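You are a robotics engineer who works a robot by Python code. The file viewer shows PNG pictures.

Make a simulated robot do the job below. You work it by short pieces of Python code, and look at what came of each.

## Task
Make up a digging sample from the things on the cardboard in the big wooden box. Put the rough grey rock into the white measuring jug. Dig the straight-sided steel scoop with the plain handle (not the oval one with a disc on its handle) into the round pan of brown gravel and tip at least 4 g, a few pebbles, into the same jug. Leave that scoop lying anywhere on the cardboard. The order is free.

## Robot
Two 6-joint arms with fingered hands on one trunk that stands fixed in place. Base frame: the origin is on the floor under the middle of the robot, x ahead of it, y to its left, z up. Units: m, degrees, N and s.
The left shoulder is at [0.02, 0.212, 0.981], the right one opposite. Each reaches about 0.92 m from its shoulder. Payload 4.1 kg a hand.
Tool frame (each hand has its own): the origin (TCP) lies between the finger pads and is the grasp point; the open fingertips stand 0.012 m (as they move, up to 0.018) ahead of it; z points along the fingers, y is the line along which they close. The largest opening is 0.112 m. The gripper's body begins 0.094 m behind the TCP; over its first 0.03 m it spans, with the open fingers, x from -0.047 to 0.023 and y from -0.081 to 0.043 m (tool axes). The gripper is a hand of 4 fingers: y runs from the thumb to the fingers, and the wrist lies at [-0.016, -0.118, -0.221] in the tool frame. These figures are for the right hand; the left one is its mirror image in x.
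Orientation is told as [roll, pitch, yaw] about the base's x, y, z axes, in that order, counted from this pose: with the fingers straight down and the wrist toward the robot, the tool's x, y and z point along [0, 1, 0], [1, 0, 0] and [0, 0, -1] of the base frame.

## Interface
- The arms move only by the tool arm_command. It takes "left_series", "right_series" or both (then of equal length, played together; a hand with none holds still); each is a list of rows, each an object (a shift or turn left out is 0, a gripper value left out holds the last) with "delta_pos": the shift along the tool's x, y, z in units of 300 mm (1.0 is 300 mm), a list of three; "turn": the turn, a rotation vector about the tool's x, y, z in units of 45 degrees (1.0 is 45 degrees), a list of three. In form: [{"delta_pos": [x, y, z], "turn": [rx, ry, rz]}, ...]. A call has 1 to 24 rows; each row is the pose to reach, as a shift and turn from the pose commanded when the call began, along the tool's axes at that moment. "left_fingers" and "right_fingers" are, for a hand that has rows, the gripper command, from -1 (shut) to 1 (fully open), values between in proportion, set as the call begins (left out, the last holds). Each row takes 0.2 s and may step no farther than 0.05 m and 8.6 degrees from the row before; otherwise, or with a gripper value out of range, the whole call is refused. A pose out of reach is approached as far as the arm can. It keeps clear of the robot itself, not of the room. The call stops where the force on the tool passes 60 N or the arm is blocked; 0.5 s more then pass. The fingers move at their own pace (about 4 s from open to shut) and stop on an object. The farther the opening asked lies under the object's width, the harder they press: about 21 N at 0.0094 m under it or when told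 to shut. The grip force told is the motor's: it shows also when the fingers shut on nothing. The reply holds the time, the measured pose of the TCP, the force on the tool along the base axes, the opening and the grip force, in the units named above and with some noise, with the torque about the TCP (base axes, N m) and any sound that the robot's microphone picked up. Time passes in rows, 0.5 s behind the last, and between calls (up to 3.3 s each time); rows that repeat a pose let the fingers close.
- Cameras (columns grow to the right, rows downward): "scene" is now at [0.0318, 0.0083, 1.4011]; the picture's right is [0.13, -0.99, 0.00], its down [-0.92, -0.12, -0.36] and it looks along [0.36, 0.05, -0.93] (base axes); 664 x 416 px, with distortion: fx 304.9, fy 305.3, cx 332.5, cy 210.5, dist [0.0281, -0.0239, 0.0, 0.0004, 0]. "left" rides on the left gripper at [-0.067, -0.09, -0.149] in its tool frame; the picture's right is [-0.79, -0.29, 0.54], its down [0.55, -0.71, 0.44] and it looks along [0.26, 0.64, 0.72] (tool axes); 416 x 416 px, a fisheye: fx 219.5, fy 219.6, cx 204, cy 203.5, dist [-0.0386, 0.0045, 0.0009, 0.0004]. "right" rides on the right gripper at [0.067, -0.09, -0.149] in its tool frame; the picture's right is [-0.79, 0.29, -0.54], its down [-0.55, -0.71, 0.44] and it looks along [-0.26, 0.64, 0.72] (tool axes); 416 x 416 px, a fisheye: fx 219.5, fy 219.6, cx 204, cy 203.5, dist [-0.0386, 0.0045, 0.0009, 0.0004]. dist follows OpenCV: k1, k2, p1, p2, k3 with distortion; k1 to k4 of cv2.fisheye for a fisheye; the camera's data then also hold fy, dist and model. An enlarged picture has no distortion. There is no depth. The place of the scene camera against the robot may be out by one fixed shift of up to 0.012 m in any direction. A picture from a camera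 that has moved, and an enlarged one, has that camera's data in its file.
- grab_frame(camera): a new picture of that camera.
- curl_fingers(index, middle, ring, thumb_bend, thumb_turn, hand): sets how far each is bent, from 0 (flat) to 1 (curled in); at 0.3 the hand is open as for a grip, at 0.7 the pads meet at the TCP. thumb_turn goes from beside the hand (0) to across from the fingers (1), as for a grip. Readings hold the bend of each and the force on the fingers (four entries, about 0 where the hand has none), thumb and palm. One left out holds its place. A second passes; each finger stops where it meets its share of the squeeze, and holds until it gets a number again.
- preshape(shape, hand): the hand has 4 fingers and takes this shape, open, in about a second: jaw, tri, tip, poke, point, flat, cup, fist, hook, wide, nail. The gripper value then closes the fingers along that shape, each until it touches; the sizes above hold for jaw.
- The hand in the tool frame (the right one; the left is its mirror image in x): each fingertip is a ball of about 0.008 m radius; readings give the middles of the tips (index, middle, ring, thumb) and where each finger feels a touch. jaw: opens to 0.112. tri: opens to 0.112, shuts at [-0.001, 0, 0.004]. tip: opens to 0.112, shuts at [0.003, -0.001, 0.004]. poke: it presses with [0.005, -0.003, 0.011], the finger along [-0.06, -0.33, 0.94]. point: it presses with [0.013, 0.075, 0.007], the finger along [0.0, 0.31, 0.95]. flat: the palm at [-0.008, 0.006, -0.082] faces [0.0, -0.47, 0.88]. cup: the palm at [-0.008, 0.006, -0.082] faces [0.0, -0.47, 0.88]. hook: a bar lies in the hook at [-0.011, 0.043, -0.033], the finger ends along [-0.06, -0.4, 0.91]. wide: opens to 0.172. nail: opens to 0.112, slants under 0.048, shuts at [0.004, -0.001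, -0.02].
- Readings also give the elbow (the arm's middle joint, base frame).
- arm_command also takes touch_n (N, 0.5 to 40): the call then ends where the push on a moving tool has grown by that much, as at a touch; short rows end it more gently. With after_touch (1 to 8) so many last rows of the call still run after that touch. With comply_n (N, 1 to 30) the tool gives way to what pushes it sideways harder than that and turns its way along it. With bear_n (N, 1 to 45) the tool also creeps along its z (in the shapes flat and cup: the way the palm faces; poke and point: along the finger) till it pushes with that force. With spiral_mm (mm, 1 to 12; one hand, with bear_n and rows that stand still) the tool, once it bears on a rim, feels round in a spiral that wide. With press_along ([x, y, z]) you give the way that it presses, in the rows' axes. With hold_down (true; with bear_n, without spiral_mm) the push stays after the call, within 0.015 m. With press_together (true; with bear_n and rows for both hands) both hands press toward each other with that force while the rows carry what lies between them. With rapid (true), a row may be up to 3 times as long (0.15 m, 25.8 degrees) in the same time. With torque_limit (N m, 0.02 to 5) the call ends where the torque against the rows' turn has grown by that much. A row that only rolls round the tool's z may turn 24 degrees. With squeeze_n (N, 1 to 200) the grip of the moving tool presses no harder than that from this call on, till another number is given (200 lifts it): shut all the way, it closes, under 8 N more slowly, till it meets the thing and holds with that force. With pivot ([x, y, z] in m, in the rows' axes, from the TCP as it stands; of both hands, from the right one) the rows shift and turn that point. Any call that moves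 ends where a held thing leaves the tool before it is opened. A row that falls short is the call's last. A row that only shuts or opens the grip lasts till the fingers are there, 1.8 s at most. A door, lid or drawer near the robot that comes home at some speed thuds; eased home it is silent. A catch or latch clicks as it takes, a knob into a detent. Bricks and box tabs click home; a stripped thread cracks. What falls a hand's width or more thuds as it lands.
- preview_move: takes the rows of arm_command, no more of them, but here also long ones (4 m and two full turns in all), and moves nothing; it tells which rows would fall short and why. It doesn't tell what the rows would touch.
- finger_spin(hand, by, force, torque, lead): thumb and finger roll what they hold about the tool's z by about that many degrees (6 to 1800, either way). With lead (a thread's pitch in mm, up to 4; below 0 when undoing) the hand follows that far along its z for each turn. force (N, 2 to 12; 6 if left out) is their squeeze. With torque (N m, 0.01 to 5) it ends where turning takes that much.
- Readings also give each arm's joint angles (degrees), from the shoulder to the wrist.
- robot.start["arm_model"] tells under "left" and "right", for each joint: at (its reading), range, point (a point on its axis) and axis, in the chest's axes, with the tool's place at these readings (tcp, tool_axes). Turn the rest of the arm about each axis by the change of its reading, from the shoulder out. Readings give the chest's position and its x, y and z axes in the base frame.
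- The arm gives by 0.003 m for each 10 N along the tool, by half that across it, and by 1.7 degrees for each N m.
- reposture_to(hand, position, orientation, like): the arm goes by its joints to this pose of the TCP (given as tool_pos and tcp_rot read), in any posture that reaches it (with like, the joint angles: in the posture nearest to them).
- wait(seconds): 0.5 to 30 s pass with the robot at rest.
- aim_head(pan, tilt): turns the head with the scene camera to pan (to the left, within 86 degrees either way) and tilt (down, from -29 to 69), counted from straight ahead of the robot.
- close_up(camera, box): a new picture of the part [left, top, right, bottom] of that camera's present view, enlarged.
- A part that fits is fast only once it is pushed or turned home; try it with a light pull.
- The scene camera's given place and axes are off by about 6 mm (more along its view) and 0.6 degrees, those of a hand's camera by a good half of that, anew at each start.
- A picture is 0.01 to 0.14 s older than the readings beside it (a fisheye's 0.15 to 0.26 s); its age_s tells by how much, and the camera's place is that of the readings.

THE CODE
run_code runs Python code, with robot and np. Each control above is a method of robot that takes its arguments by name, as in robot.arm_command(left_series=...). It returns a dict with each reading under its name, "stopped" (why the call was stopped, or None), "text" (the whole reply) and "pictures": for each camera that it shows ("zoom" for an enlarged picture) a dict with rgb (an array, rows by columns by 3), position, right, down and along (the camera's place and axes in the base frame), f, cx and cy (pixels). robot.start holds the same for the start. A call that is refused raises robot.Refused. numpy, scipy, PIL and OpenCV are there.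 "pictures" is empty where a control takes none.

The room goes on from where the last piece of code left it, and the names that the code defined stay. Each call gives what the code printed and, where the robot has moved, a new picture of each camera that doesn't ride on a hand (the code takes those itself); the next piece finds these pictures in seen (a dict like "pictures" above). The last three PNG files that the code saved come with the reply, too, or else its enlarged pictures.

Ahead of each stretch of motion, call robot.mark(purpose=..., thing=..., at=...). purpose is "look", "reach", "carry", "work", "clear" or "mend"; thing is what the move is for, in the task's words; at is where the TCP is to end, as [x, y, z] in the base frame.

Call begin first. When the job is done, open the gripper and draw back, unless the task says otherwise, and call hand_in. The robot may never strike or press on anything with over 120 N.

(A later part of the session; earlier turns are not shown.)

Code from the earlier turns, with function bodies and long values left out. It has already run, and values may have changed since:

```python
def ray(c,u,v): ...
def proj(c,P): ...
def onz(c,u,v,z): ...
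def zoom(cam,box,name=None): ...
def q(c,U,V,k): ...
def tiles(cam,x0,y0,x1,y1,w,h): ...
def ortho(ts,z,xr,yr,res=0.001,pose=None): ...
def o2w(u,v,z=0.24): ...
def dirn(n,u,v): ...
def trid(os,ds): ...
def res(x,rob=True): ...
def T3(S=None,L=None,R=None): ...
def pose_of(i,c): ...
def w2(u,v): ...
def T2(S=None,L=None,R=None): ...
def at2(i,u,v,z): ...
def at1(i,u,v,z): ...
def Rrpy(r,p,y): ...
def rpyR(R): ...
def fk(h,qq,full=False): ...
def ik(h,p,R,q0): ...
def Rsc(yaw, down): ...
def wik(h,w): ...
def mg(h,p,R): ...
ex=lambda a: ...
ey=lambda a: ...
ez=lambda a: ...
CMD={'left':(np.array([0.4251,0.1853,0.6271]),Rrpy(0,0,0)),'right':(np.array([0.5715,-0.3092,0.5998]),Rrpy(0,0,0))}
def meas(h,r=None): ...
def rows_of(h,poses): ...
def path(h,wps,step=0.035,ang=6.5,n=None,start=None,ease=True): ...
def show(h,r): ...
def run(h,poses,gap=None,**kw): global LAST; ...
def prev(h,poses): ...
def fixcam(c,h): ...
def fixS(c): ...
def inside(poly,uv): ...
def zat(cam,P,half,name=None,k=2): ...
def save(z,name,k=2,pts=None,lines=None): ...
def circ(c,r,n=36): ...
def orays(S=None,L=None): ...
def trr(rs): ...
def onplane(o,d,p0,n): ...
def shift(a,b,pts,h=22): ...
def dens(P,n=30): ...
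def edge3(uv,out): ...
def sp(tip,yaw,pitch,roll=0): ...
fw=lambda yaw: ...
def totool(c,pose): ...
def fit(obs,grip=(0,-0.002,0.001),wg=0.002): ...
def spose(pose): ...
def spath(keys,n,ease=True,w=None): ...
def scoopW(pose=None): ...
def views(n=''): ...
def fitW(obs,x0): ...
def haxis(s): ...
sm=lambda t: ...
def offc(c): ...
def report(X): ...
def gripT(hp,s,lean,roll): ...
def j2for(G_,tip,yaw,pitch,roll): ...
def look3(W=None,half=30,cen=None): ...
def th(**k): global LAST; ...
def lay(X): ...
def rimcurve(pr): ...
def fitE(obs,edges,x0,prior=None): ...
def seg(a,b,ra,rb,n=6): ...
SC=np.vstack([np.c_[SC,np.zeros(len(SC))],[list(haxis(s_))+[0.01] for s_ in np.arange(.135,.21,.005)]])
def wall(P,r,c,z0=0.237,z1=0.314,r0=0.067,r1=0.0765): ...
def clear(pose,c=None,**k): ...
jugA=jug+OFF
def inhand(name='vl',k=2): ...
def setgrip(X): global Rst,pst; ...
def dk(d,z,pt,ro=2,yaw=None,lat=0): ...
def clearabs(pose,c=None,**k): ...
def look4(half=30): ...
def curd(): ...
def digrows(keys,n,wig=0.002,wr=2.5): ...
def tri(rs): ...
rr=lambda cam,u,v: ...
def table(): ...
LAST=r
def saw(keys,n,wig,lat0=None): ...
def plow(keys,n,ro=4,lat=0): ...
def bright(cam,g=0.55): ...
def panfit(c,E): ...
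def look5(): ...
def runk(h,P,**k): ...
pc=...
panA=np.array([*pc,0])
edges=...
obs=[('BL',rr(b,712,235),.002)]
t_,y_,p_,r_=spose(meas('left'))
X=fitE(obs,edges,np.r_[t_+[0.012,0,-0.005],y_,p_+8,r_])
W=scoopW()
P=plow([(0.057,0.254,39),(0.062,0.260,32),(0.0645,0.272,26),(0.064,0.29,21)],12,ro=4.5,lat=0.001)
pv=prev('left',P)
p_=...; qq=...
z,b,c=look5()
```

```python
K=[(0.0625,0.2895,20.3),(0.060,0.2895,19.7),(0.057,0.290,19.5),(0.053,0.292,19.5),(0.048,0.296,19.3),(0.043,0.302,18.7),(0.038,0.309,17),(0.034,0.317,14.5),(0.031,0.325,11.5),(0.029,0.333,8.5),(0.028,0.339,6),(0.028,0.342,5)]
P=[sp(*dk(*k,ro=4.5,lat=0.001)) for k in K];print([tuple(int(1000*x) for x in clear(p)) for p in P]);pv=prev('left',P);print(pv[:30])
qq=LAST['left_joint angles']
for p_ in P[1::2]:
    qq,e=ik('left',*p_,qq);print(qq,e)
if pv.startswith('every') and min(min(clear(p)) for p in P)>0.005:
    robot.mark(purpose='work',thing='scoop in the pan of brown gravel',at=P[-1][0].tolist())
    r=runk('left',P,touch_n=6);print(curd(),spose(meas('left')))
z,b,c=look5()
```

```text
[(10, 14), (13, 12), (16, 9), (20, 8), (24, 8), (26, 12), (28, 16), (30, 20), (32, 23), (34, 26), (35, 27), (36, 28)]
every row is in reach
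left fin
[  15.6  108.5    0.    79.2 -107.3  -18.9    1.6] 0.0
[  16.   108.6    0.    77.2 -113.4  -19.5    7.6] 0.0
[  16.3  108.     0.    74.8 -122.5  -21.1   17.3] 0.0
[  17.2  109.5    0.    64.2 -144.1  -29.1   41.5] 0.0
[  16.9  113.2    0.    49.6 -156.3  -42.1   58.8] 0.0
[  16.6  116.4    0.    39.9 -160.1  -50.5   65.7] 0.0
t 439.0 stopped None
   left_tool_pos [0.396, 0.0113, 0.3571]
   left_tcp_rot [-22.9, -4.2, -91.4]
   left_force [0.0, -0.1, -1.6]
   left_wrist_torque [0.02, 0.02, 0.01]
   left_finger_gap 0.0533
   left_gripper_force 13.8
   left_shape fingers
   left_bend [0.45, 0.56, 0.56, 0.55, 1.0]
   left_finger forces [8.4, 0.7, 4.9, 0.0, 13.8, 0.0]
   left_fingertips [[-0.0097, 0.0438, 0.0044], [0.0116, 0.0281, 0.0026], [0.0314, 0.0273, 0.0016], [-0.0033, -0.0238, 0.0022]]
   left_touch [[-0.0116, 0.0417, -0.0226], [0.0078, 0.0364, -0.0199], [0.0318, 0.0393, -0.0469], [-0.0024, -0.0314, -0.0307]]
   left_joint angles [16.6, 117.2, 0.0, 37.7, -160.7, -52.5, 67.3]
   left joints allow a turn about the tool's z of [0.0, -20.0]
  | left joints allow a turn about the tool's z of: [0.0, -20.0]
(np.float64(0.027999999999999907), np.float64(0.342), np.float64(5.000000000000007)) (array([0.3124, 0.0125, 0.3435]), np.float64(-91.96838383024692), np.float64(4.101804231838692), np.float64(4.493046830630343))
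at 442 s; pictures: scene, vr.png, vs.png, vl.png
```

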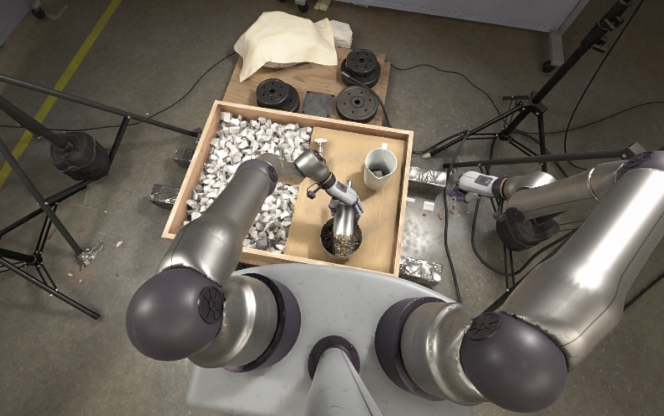

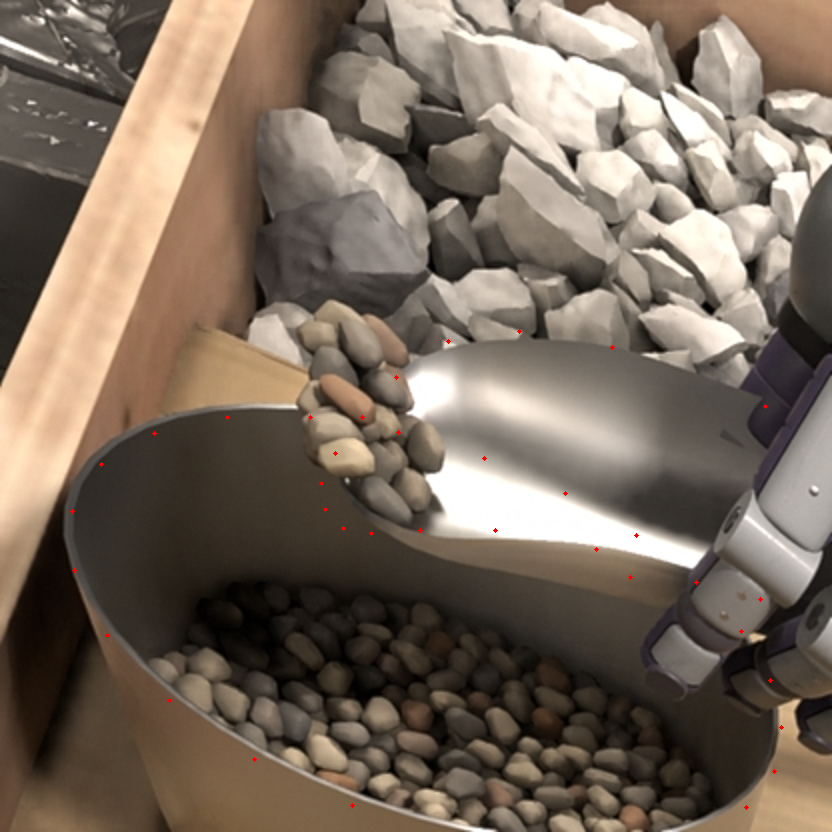

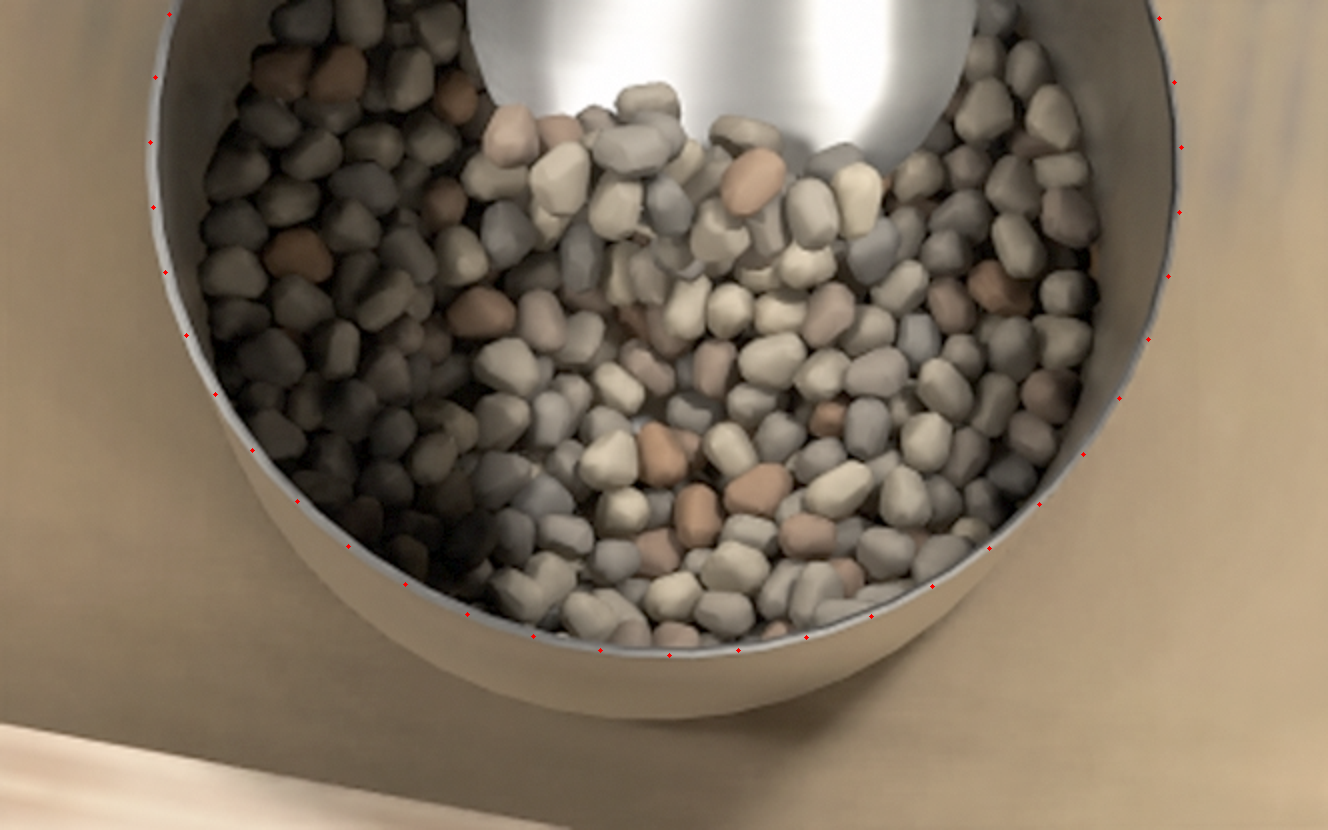

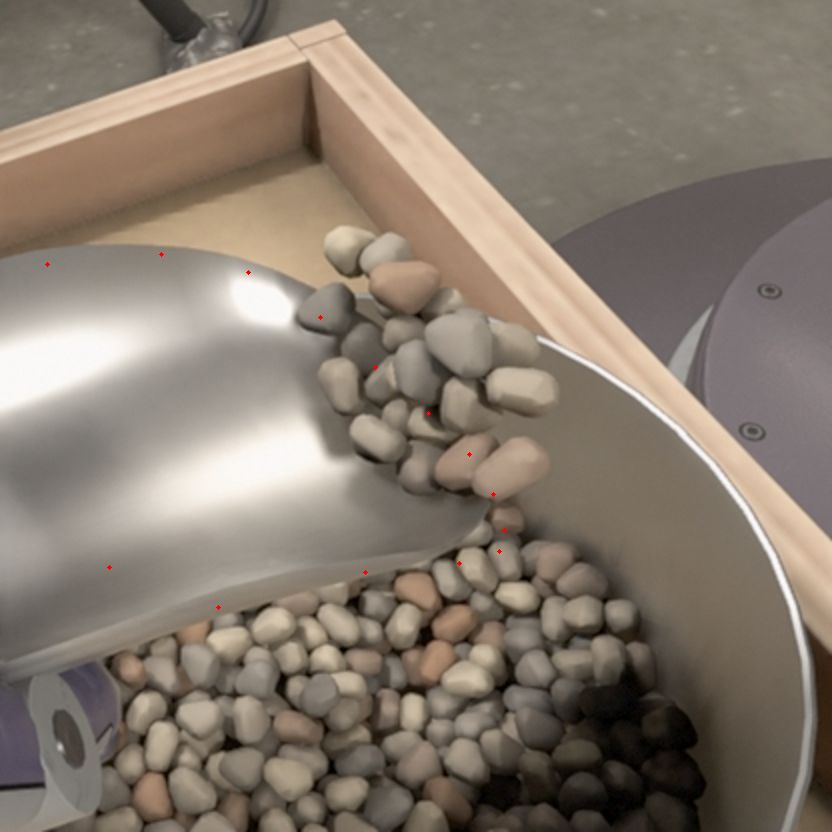

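```python
q0=LAST['left_joint angles']
def ikb(ps,seed):
    best=None
    for s in [seed,[10,105,0,90,-60,-40,0],[10,105,0,90,-130,-40,0]]:
        qq,e=ik('left',*ps,s)
        if e<0.02 and qq[5]<0: return qq
    return None
print(jugA)
for name,tip in [('pan',np.r_[panA[:2],0.36]),('mid',np.array([0.48,-0.03,0.42])),('jug',np.r_[jugA[0],jugA[1]+0.018,0.425])]:
    for pt in [5,-12]:
        for ro in [4,-10]:
            out=[]
            for yw in [-80,-65,-50,-35,-20,-5,10]:
                qq=ikb(sp(tip,yw,pt,ro),q0);out.append((yw,None if qq is None else [int(x) for x in qq[[0,1,3,4,5,6]]]))
            print(name,pt,ro,out)
```

```text
[ 0.6325 -0.1075  0.378 ]
pan 5 4 [(-80, [19, 108, 55, -147, -39, 60]), (-65, [21, 101, 78, -108, -26, 29]), (-50, [20, 98, 91, -66, -30, -1]), (-35, [20, 98, 99, -43, -41, -13]), (-20, [21, 100, 105, -29, -56, -16]), (-5, [19, 105, 109, -18, -72, -13]), (10, [12, 111, 110, -5, -87, -1])]
pan 5 -10 [(-80, [24, 116, 39, -144, -57, 51]), (-65, [28, 106, 70, -117, -40, 27]), (-50, [29, 102, 87, -83, -40, 0]), (-35, [30, 102, 97, -60, -51, -16]), (-20, [31, 105, 103, -45, -65, -23]), (-5, [30, 110, 107, -33, -83, -24]), (10, None)]
pan -12 4 [(-80, None), (-65, None), (-50, [32, 111, 60, -126, -39, 60]), (-35, [33, 105, 81, -87, -36, 27]), (-20, [34, 105, 92, -60, -45, 8]), (-5, [36, 107, 99, -45, -60, 0]), (10, [35, 113, 103, -33, -77, 0])]
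pan -12 -10 [(-80, None), (-65, None), (-50, [37, 116, 53, -121, -51, 48]), (-35, [40, 110, 76, -92, -48, 20]), (-20, [42, 110, 88, -70, -56, 2]), (-5, [44, 113, 95, -56, -70, -7]), (10, None)]
mid 5 4 [(-80, None), (-65, None), (-50, [12, 98, 68, -102, -27, 47]), (-35, [8, 94, 84, -53, -29, 13]), (-20, [6, 93, 93, -26, -40, 0]), (-5, [2, 95, 99, -8, -53, 0]), (10, [-4, 98, 101, 7, -65, 6])]
mid 5 -10 [(-80, None), (-65, None), (-50, [17, 101, 66, -95, -40, 32]), (-35, [15, 97, 84, -59, -44, 5]), (-20, [11, 97, 94, -35, -57, -5]), (-5, [6, 100, 100, -16, -72, -5]), (10, [-3, 106, 100, 3, -84, 2])]
mid -12 4 [(-80, None), (-65, None), (-50, None), (-35, [20, 105, 60, -102, -37, 62]), (-20, [17, 100, 81, -60, -40, 30]), (-5, [14, 100, 91, -34, -53, 18]), (10, [9, 104, 97, -16, -69, 17])]
mid -12 -10 [(-80, None), (-65, None), (-50, None), (-35, [24, 108, 61, -90, -48, 42]), (-20, [22, 104, 80, -58, -55, 19]), (-5, [18, 106, 90, -37, -69, 9]), (10, [10, 111, 94, -17, -85, 11])]
jug 5 4 [(-80, None), (-65, None), (-50, None), (-35, None), (-20, [1, 107, 47, -63, -16, 46]), (-5, [-5, 102, 57, -5, -20, 6]), (10, [-9, 102, 62, 22, -30, -5])]
jug 5 -10 [(-80, None), (-65, None), (-50, None), (-35, None), (-20, [3, 108, 52, -46, -32, 22]), (-5, [-3, 105, 63, -12, -42, 4]), (10, [-9, 106, 66, 12, -51, 0])]
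jug -12 4 [(-80, None), (-65, None), (-50, None), (-35, None), (-20, None), (-5, [5, 111, 49, -48, -29, 48]), (10, [-1, 108, 61, -11, -39, 28])]
jug -12 -10 [(-80, None), (-65, None), (-50, None), (-35, None), (-20, None), (-5, [5, 115, 50, -36, -44, 32]), (10, [-1, 114, 59, -8, -55, 21])]
at 442 s; pictures: none, as the robot has not moved
```

```python
tipJ=np.r_[jugA[:2],0.375]
for ro in [20,4,-10,-25,-40,-60]:
    out=[]
    for yw in [-120,-100,-80,-60,-40,-20,0,20,40,60,80]:
        ok=[pt for pt in range(-10,110,5) if mg('left',*sp(tipJ,yw,pt,ro)) is not None]
        out.append((yw,(min(ok),max(ok)) if ok else None))
    print(ro,out)
```

```text
20 [(-120, (75, 105)), (-100, (65, 105)), (-80, (60, 105)), (-60, (65, 85)), (-40, None), (-20, None), (0, None), (20, (-10, 25)), (40, (-10, 20)), (60, (-10, 15)), (80, None)]
4 [(-120, None), (-100, (70, 105)), (-80, (60, 105)), (-60, (55, 105)), (-40, (40, 80)), (-20, (20, 55)), (0, (-5, 40)), (20, (-10, 35)), (40, (-10, 25)), (60, (-10, 5)), (80, None)]
-10 [(-120, None), (-100, (90, 105)), (-80, (70, 105)), (-60, (55, 105)), (-40, (35, 95)), (-20, (15, 75)), (0, (-5, 55)), (20, (-10, 40)), (40, (-10, 25)), (60, None), (80, None)]
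-25 [(-120, None), (-100, None), (-80, (85, 105)), (-60, (65, 105)), (-40, (45, 105)), (-20, (20, 90)), (0, (0, 70)), (20, (-5, 50)), (40, None), (60, None), (80, None)]
-40 [(-120, None), (-100, None), (-80, (105, 105)), (-60, (80, 105)), (-40, (55, 105)), (-20, (35, 105)), (0, (15, 85)), (20, (15, 60)), (40, None), (60, None), (80, None)]
-60 [(-120, None), (-100, None), (-80, None), (-60, (100, 105)), (-40, (80, 105)), (-20, (55, 105)), (0, (40, 105)), (20, (40, 85)), (40, None), (60, None), (80, None)]
at 442 s; pictures: none, as the robot has not moved
```

```python
for pt in [0,15,30,45,60,70,80,90,100]:
    res=[]
    for ro in [15,4,-5,-15,-25,-35]:
        for yw in range(-110,30,10):
            x=mg('left',*sp(np.r_[jugA[:2],0.385]+fw(yw)*-0.015,yw,pt,ro))
            if x is not None: res.append((float(x[1]),yw,ro,int(x[0]),int(x[2])))
    res.sort();print(pt,res[:7])
```

```text
0 [(108.3, 20, 15, -9, 57), (109.6, 10, 15, -6, 48), (110.8, 10, 4, -6, 55), (111.1, 20, 4, -11, 61), (112.8, 0, 4, -2, 43), (113.9, 10, -5, -6, 56), (114.7, 0, -5, -2, 46)]
15 [(106.4, 20, 15, -17, 54), (106.8, 10, 15, -14, 50), (107.1, 10, 4, -14, 58), (107.4, 0, 4, -10, 52), (107.9, 20, 4, -18, 60), (108.7, 0, -5, -9, 57), (108.8, 0, 15, -11, 41)]
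30 [(107.1, -10, -5, -14, 54), (107.4, 0, 4, -19, 50), (107.5, 0, -5, -18, 57), (107.6, -10, 4, -16, 47), (108.2, -20, -5, -11, 47), (108.3, 10, 4, -22, 51), (108.6, -10, -15, -11, 57)]
45 [(107.8, -20, -15, -15, 56), (108.0, -30, -5, -15, 47), (108.0, -20, -5, -19, 51), (108.1, -30, -15, -11, 51), (108.7, -10, -15, -19, 57), (109.0, -10, -5, -22, 51), (109.3, -20, -25, -11, 56)]
60 [(108.3, -40, -15, -15, 52), (108.8, -50, -5, -16, 47), (108.8, -30, -15, -19, 55), (108.9, -30, -25, -14, 56), (109.0, -50, -15, -12, 46), (109.0, -40, -5, -19, 49), (109.2, -40, -25, -10, 51)]
70 [(108.9, -50, -15, -15, 53), (109.1, -60, -5, -17, 50), (109.3, -40, -25, -14, 56), (109.4, -60, -15, -12, 48), (109.5, -70, -5, -13, 45), (109.6, -70, 4, -18, 47), (109.6, -50, -25, -10, 50)]
80 [(110.1, -80, 4, -16, 52), (110.1, -70, -5, -15, 53), (110.1, -60, -15, -14, 54), (110.2, -50, -25, -13, 55), (110.3, -100, 15, -14, 47), (110.3, -80, -5, -12, 48), (110.3, -70, -15, -11, 49)]
90 [(111.4, -50, -35, -12, 55), (111.7, -60, -25, -12, 54), (111.8, -60, -35, -8, 49), (112.0, -70, -15, -12, 54), (112.1, -70, -25, -8, 48), (112.3, -80, -5, -12, 53), (112.4, -90, 4, -12, 52)]
100 [(113.1, -60, -35, -10, 53), (113.9, -50, -35, -15, 56), (114.0, -70, -35, -6, 45), (114.1, -70, -25, -9, 51), (114.9, -60, -25, -14, 55), (115.2, -80, -15, -8, 50), (115.3, -80, -25, -5, 42)]
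at 442 s; pictures: none, as the robot has not moved
```

```python
SC0=SC.copy()
ext=np.array([[-0.008+0.012*(y/0.03)**2,y,-0.02-0.005*(y/0.03)**2,0.008] for y in np.linspace(-0.03,0.03,9)])
SC=np.vstack([SC0,ext])
JK=dict(c=jugA,z0=.238,z1=.38,r0=.05,r1=.059)
def jk(d,zz,yw,pt,ro): return (np.r_[jugA[:2],zz]+fw(yw)*d,yw,pt,ro)
keysA=[(np.array([0.325,0.012,0.356]),-66,1,3),(np.array([0.35,0.005,0.378]),-38,-7,2),(np.array([0.49,-0.05,0.412]),-10,-7,0),jk(-0.008,0.412,4,2,-4)]
PA=spath(keysA,24)
qq=LAST['left_joint angles'];last=CMD['left']
for p_ in PA:
    qq,e=ik('left',*p_,qq);print(spose(p_)[0].round(3),np.round(spose(p_)[1:]),qq,e,clearabs(p_),clearabs(p_,**JK),round(np.linalg.norm(p_[0]-last[0]),3));last=p_
print(prev('left',PA)[:100])
c=offc(zat('scene',np.r_[jugA[:2],0.34],32));save(c,'vs',2,circ(jugA,0.059,36))
b=offc(zat('right',np.r_[jugA[:2],0.35],60));save(b,'vr',2,circ(jugA,0.059,36))
```

```text
[0.314 0.012 0.342] [-91.   5.   4.] [  16.9  116.     0.    40.9 -159.5  -49.8   65.5] 0.0 0.0289 0.0939 0.001
[0.314 0.012 0.343] [-90.   5.   4.] [  17.6  114.9    0.    43.8 -157.9  -47.7   64.6] 0.0 0.0294 0.098 0.003
[0.315 0.012 0.344] [-87.   4.   4.] [  18.7  113.2    0.    48.2 -155.   -44.6   63.1] 0.0 0.0302 0.1054 0.005
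[0.317 0.012 0.347] [-82.   4.   4.] [  20.2  111.2    0.    53.7 -150.4  -40.7   60.5] 0.0 0.0309 0.1166 0.006
[0.319 0.012 0.349] [-77.   3.   4.] [  21.9  108.9    0.    60.1 -143.2  -36.5   56. ] 0.0 0.0322 0.1321 0.008
[0.322 0.012 0.353] [-71.   2.   3.] [  23.4  106.8    0.    66.5 -133.7  -32.9   49.6] 0.0 0.0339 0.139 0.008
[0.325 0.012 0.356] [-66.   1.   3.] [  24.5  104.9    0.    72.5 -122.2  -30.4   41.5] 0.0 0.036 0.1446 0.008
[0.329 0.012 0.36 ] [-60.  -1.   3.] [  25.5  103.7    0.    76.8 -111.5  -29.9   34.8] 0.0 0.0376 0.1514 0.007
[0.332 0.011 0.364] [-54.  -3.   3.] [  26.6  103.     0.    79.7 -102.8  -30.7   30.2] 0.0 0.0388 0.1588 0.006
[0.337 0.009 0.369] [-49.  -5.   2.] [ 27.5 102.6   0.   82.3 -94.6 -32.2  26.1] 0.0 0.0402 0.1664 0.005
[0.343 0.007 0.373] [-43.  -6.   2.] [ 28.  101.9   0.   85.3 -85.6 -34.3  21.2] 0.0 0.0426 0.1711 0.005
[0.351 0.005 0.379] [-37.  -7.   2.] [ 27.7 101.    0.   89.  -75.  -37.1  14.8] 0.0 0.0467 0.1755 0.005
[ 0.368 -0.002  0.386] [-31.  -7.   2.] [ 25.9 100.2   0.   92.1 -64.2 -41.   10. ] 0.0 0.0534 0.1725 0.012
[ 0.396 -0.013  0.395] [-25.  -7.   1.] [ 22.6  99.9   0.   93.5 -54.3 -45.4   8.3] 0.0 0.0622 0.1611 0.023
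[ 0.429 -0.026  0.404] [-19.  -7.   1.] [ 18.3 100.    0.   93.2 -45.3 -49.2   9. ] 0.0 0.0718 0.1304 0.029
[ 0.464 -0.04   0.41 ] [-14.  -7.   0.] [ 13.9 100.6   0.   91.1 -37.5 -51.6  11.1] 0.0 0.0821 0.1004 0.03
[ 0.495 -0.052  0.412] [-9. -7. -0.] [ 10.2 101.9   0.   87.6 -31.5 -52.4  13.3] 0.0 0.0924 0.0758 0.027
[ 0.525 -0.063  0.412] [-6. -6. -1.] [  6.5 103.2   0.   83.5 -25.3 -52.1  14.4] 0.0 0.1058 0.0563 0.026
[ 0.554 -0.073  0.412] [-2. -5. -2.] [  2.6 104.3   0.   78.8 -18.1 -50.5  14.1] 0.0 0.124 0.0384 0.027
[ 0.582 -0.083  0.412] [ 0. -3. -2.] [ -1.1 105.4   0.   73.5 -11.  -47.6  12.4] 0.0 0.1426 0.0317 0.026
[ 0.604 -0.09   0.412] [ 2. -1. -3.] [ -3.7 106.3   0.   68.4  -5.4 -44.3  10. ] 0.0 0.1585 0.0317 0.021
[ 0.619 -0.095  0.412] [ 3.  1. -4.] [ -5.4 107.1   0.   64.2  -1.3 -41.4   7.6] 0.0 0.1708 0.0327 0.015
[ 0.629 -0.098  0.412] [ 4.  2. -4.] [ -6.3 107.7   0.   61.3   1.3 -39.5   5.8] 0.0 0.1785 0.0334 0.009
[ 0.632 -0.1    0.412] [ 4.  2. -4.] [ -6.6 107.9   0.   60.3   2.1 -38.8   5.1] 0.0 0.1812 0.0338 0.003
every row is in reach
left fingertips at the last pose, as now bent (base frame): [[0.669, -0.023, 0
at 446 s; pictures: scene, vs.png, vr.png
```

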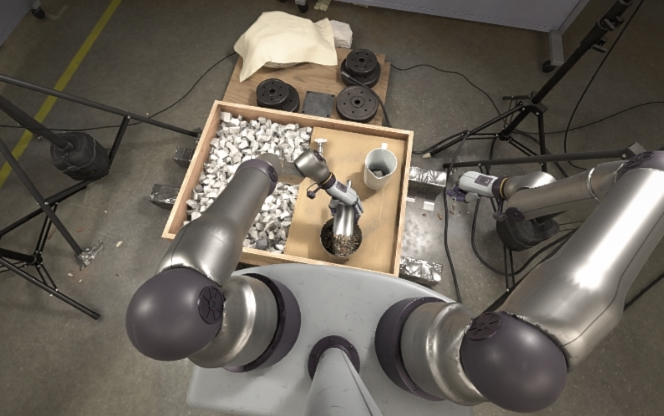

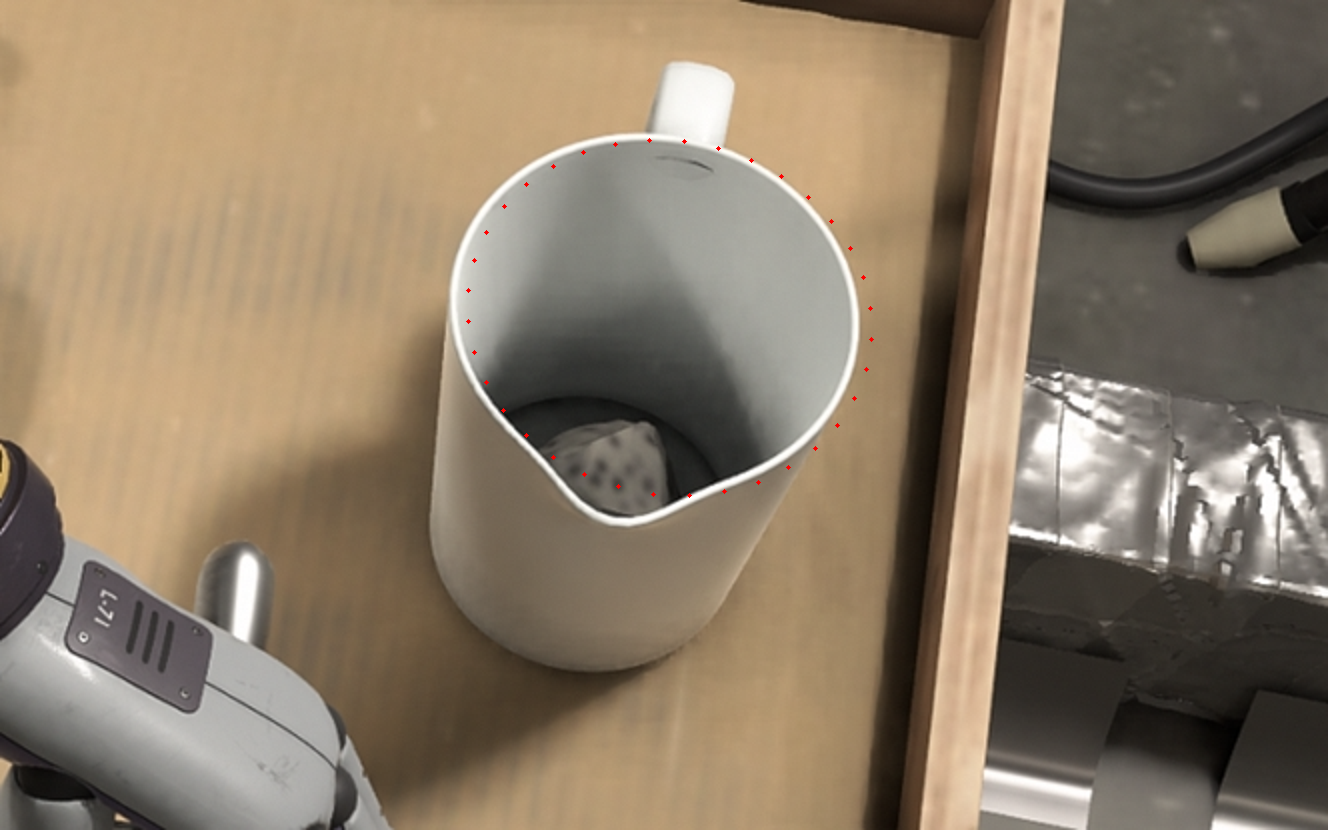

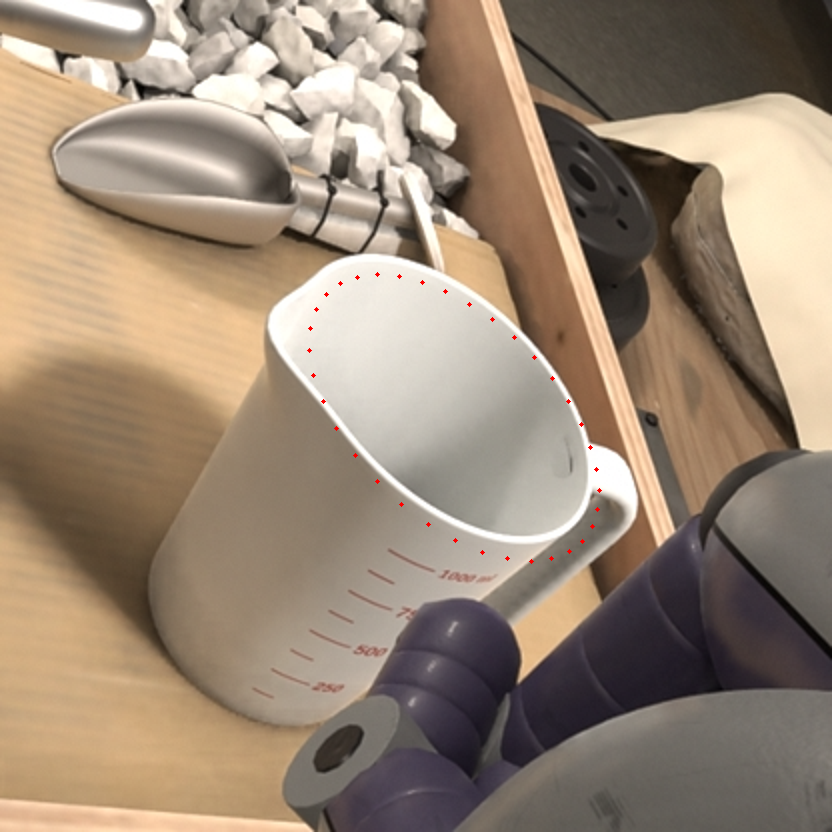

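```python
jugA=np.array([0.632,-0.1035,0.380]);JK=dict(c=jugA,z0=.238,z1=.382,r0=.05,r1=.059)
PA=spath([(np.array([0.325,0.012,0.354]),-66,0,3),(np.array([0.337,0.014,0.368]),-42,-11,3),(np.array([0.345,0.014,0.38]),-26,-19,3)],14)
qq=LAST['left_joint angles'];last=CMD['left']
for p_ in PA:
    qq,e=ik('left',*p_,qq);print(spose(p_)[0].round(3),np.round(spose(p_)[1:]),qq,e,clearabs(p_),round(np.linalg.norm(p_[0]-last[0]),3));last=p_
pv=prev('left',PA);print(pv[:60])
if pv.startswith('every') and min(clearabs(p_) for p_ in PA)>0.012:
    robot.mark(purpose='carry',thing='scoop with pebbles to the white measuring jug',at=PA[-1][0].tolist())
    r=runk('left',PA)
z,b,c=look5()
```

```text
[0.314 0.012 0.342] [-91.   5.   4.] [  17.1  115.7    0.    41.7 -159.1  -49.2   65.2] 0.0 0.0291 0.002
[0.316 0.012 0.344] [-87.   5.   4.] [  18.4  113.8    0.    46.6 -155.9  -45.7   63.6] 0.0 0.0298 0.005
[0.318 0.012 0.346] [-82.   4.   4.] [  20.4  111.4    0.    53.2 -150.1  -41.    60.5] 0.0 0.0303 0.008
[0.321 0.012 0.349] [-76.   2.   3.] [  22.5  109.2    0.    59.7 -142.4  -36.9   56.1] 0.0 0.0309 0.009
[0.323 0.012 0.352] [-70.   1.   3.] [  24.3  107.4    0.    65.5 -133.4  -33.7   50.5] 0.0 0.0318 0.009
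[0.326 0.012 0.355] [-64.  -1.   3.] [  25.7  105.9    0.    70.7 -123.4  -31.6   44.3] 0.0 0.0328 0.008
[0.329 0.013 0.358] [-58.  -3.   3.] [  27.3  105.1    0.    73.9 -115.1  -31.4   40.1] 0.0 0.0332 0.008
[0.332 0.013 0.362] [-52.  -6.   3.] [  29.1  104.9    0.    75.8 -108.9  -32.3   37.8] 0.0 0.0331 0.008
[0.335 0.014 0.365] [-46.  -9.   3.] [  31.1  104.9    0.    77.4 -103.3  -33.8   36. ] 0.0 0.033 0.007
[0.338 0.014 0.369] [-41. -12.   3.] [ 32.9 105.    0.   79.4 -97.3 -35.6  33.6] 0.0 0.033 0.007
[0.34  0.014 0.373] [-35. -14.   3.] [ 34.8 105.2   0.   81.3 -91.6 -37.9  31.3] 0.0 0.0331 0.006
[0.343 0.014 0.377] [-30. -17.   3.] [ 36.5 105.6   0.   82.9 -87.1 -40.4  29.6] 0.0 0.0333 0.005
[0.344 0.014 0.379] [-27. -18.   3.] [ 37.5 105.9   0.   83.7 -84.7 -42.   28.8] 0.0 0.0333 0.003
[0.345 0.014 0.38 ] [-26. -19.   3.] [ 37.9 106.1   0.   84.  -83.9 -42.6  28.6] 0.0 0.0334 0.001
every row is in reach
left fingertips at the last pose, as n
t 453.0 stopped None
   left_tool_pos [0.3801, 0.0893, 0.3611]
   left_tcp_rot [-46.3, -4.1, -23.0]
   left_force [0.3, 0.8, -0.8]
   left_wrist_torque [-0.02, -0.01, 0.01]
   left_finger_gap 0.0533
   left_gripper_force 14.3
   left_shape fingers
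   left_bend [0.45, 0.56, 0.56, 0.55, 1.0]
   left_finger forces [8.4, 0.8, 5.2, 0.0, 13.8, 0.0]
   left_fingertips [[-0.0097, 0.0438, 0.0044], [0.0116, 0.0281, 0.0026], [0.0314, 0.0273, 0.0016], [-0.0033, -0.0238, 0.0022]]
   left_touch [[-0.0115, 0.0416, -0.0227], [0.0084, 0.0354, -0.0193], [0.0318, 0.0394, -0.0475], [-0.0034, -0.0307, -0.03]]
   left_joint angles [37.5, 105.4, 0.0, 84.9, -83.1, -42.0, 28.9]
   left joints allow a turn about the tool's z of [30.0, -70.0]
  | left joints allow a turn about the tool's z of: [30.0, -70.0]
at 456 s; pictures: scene, vr.png, vs.png, vl.png
```

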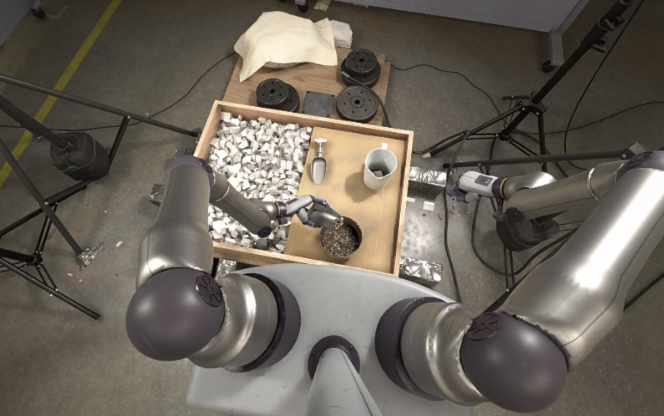

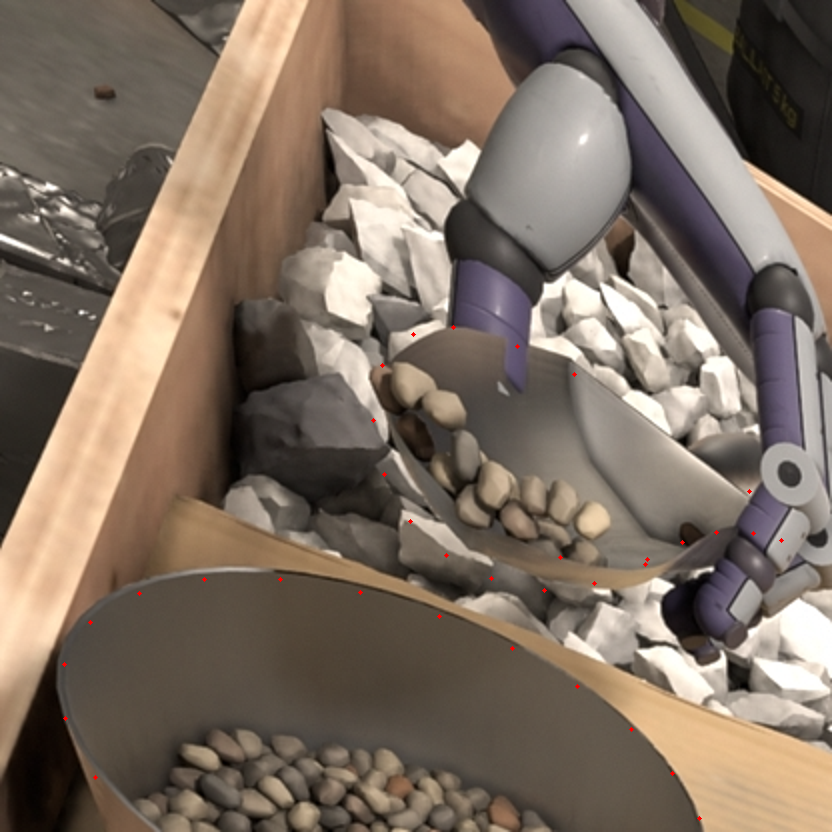

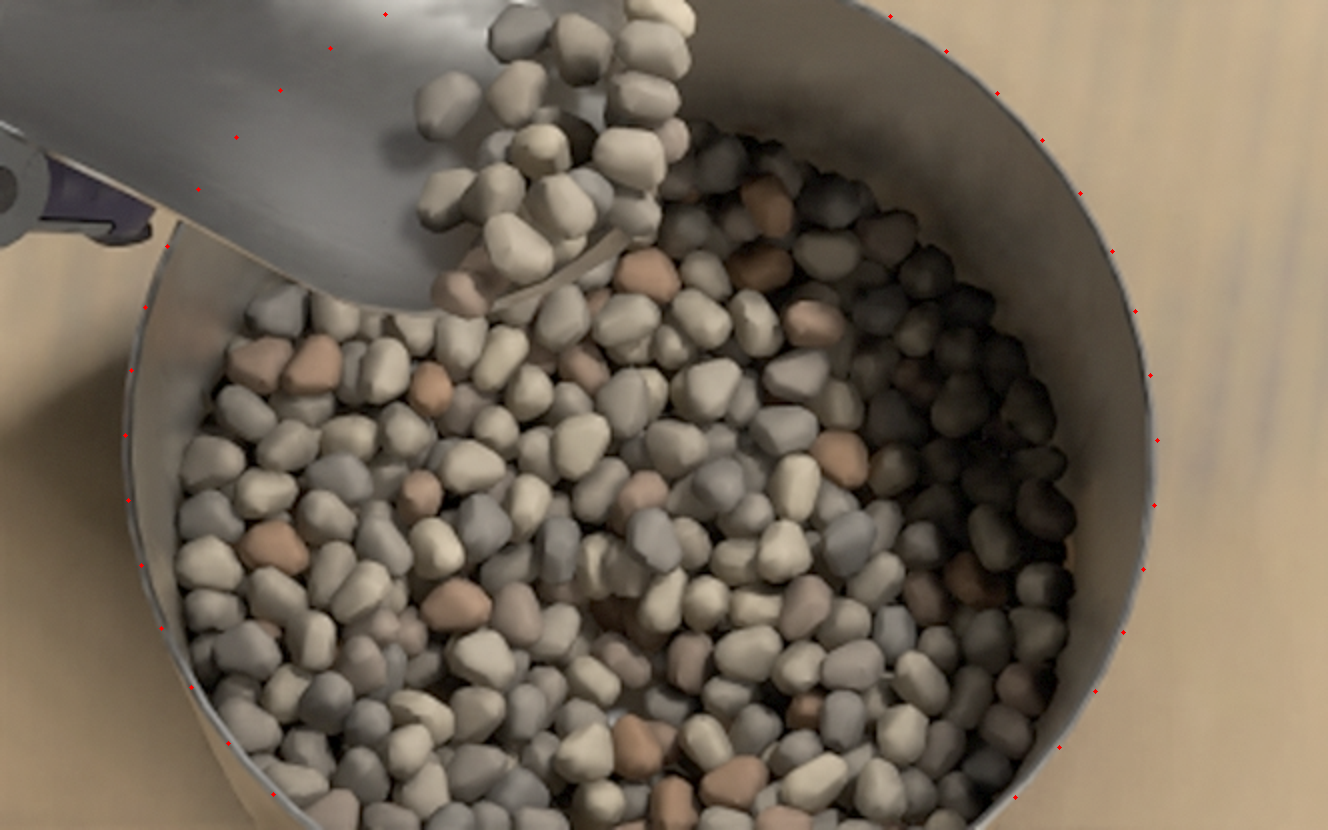

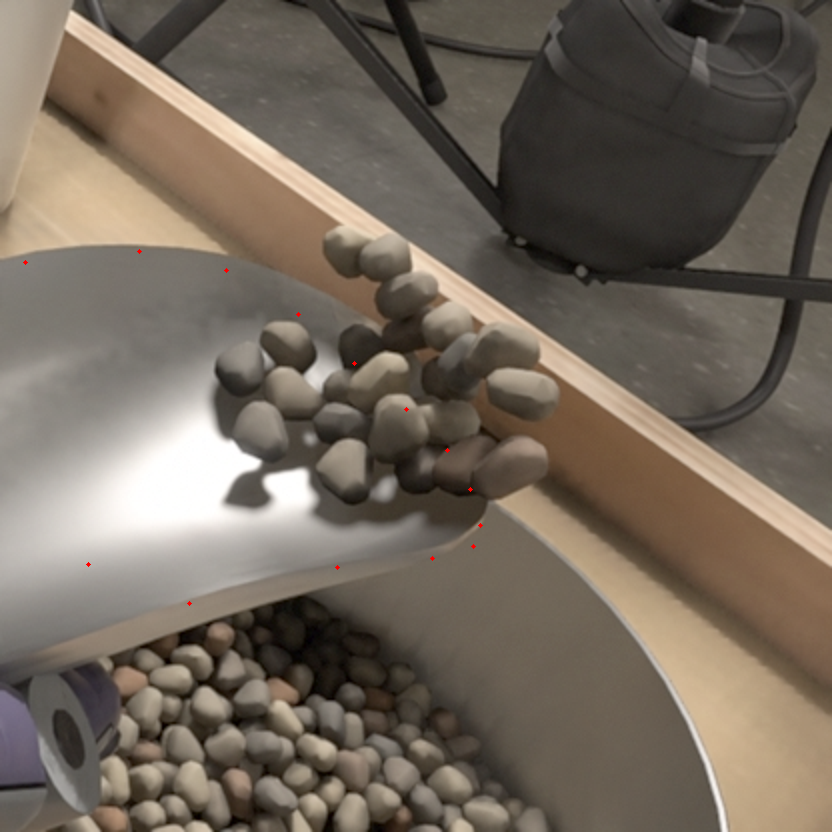

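```python
z=fixcam(zoom('left',[150,130,340,320]),'left');save(bright(z,.7),'vl',2,None)
tip=spose(meas('left'))[0]
c=offc(zat('scene',tip-fw(-26)*0.05,20));save(bright(c,.7),'vs',2,None)
b=offc(zat('right',tip-fw(-26)*0.03,14));save(bright(b,.7),'vr',2,None)
PB=spath([(np.array([0.49,-0.045,0.42]),-8,-18,1),jk(-0.004,0.425,9,-14,-2)],16)
qq=LAST['left_joint angles'];last=CMD['left']
for p_ in PB:
    qq,e=ik('left',*p_,qq);print(spose(p_)[0].round(3),np.round(spose(p_)[1:]),qq,e,clearabs(p_),clearabs(p_,**JK),round(np.linalg.norm(p_[0]-last[0]),3));last=p_
print(prev('left',PB)[:100])
```

```text
[0.348 0.013 0.381] [-26. -19.   3.] [ 37.4 105.9   0.   84.2 -82.9 -42.9  28.3] 0.0 0.0342 0.2034 0.003
[0.358 0.008 0.385] [-24. -19.   3.] [ 36.  105.6   0.   84.8 -79.8 -43.8  27.5] 0.0 0.0373 0.196 0.01
[0.375 0.001 0.392] [-22. -19.   3.] [ 33.5 105.1   0.   85.6 -74.8 -45.3  26.5] 0.0 0.0432 0.1819 0.017
[ 0.397 -0.008  0.4  ] [-19. -19.   2.] [ 30.4 104.6   0.   86.3 -68.8 -47.3  25.7] 0.0 0.0508 0.1613 0.021
[ 0.419 -0.016  0.407] [-17. -19.   2.] [ 27.3 104.3   0.   86.5 -63.1 -49.2  25.3] 0.0 0.0581 0.1413 0.021
[ 0.441 -0.025  0.413] [-14. -19.   2.] [ 24.2 104.2   0.   86.1 -57.7 -50.9  25.4] 0.0 0.0653 0.1221 0.021
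[ 0.463 -0.034  0.417] [-11. -18.   1.] [ 21.1 104.4   0.   85.1 -52.5 -52.3  25.8] 0.0 0.0729 0.1039 0.021
[ 0.485 -0.043  0.42 ] [ -9. -18.   1.] [ 18.1 105.    0.   83.4 -47.5 -53.3  26.5] 0.0 0.0813 0.087 0.02
[ 0.508 -0.052  0.421] [ -6. -18.   1.] [ 15.1 105.9   0.   81.1 -42.6 -53.8  27.4] 0.0 0.0912 0.072 0.02
[ 0.53  -0.061  0.422] [ -3. -17.   0.] [ 12.1 106.8   0.   78.4 -37.4 -53.9  28.2] 0.0 0.1036 0.0569 0.021
[ 0.553 -0.07   0.423] [ -0. -17.  -0.] [  8.9 107.8   0.   75.3 -32.1 -53.4  28.7] 0.0 0.1171 0.0454 0.021
[ 0.576 -0.079  0.424] [  2. -16.  -1.] [  5.8 108.9   0.   71.5 -26.6 -52.3  29. ] 0.0 0.1306 0.0377 0.021
[ 0.599 -0.087  0.425] [  5. -15.  -1.] [  2.7 110.2   0.   67.1 -20.9 -50.4  28.9] 0.0 0.1456 0.0326 0.021
[ 0.617 -0.094  0.425] [  7. -15.  -2.] [  0.4 111.4   0.   62.9 -16.3 -48.3  28.5] 0.0 0.1582 0.03 0.017
[ 0.628 -0.098  0.425] [  9. -14.  -2.] [ -1.  112.2   0.   60.  -13.5 -46.8  28. ] 0.0 0.1662 0.0288 0.01
[ 0.631 -0.1    0.425] [  9. -14.  -2.] [ -1.4 112.5   0.   59.  -12.5 -46.3  27.8] 0.0 0.1689 0.0284 0.003
every row is in reach
left fingertips at the last pose, as now bent (base frame): [[0.662, -0.018, 0
at 462 s; pictures: scene, vl.png, vs.png, vr.png
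```

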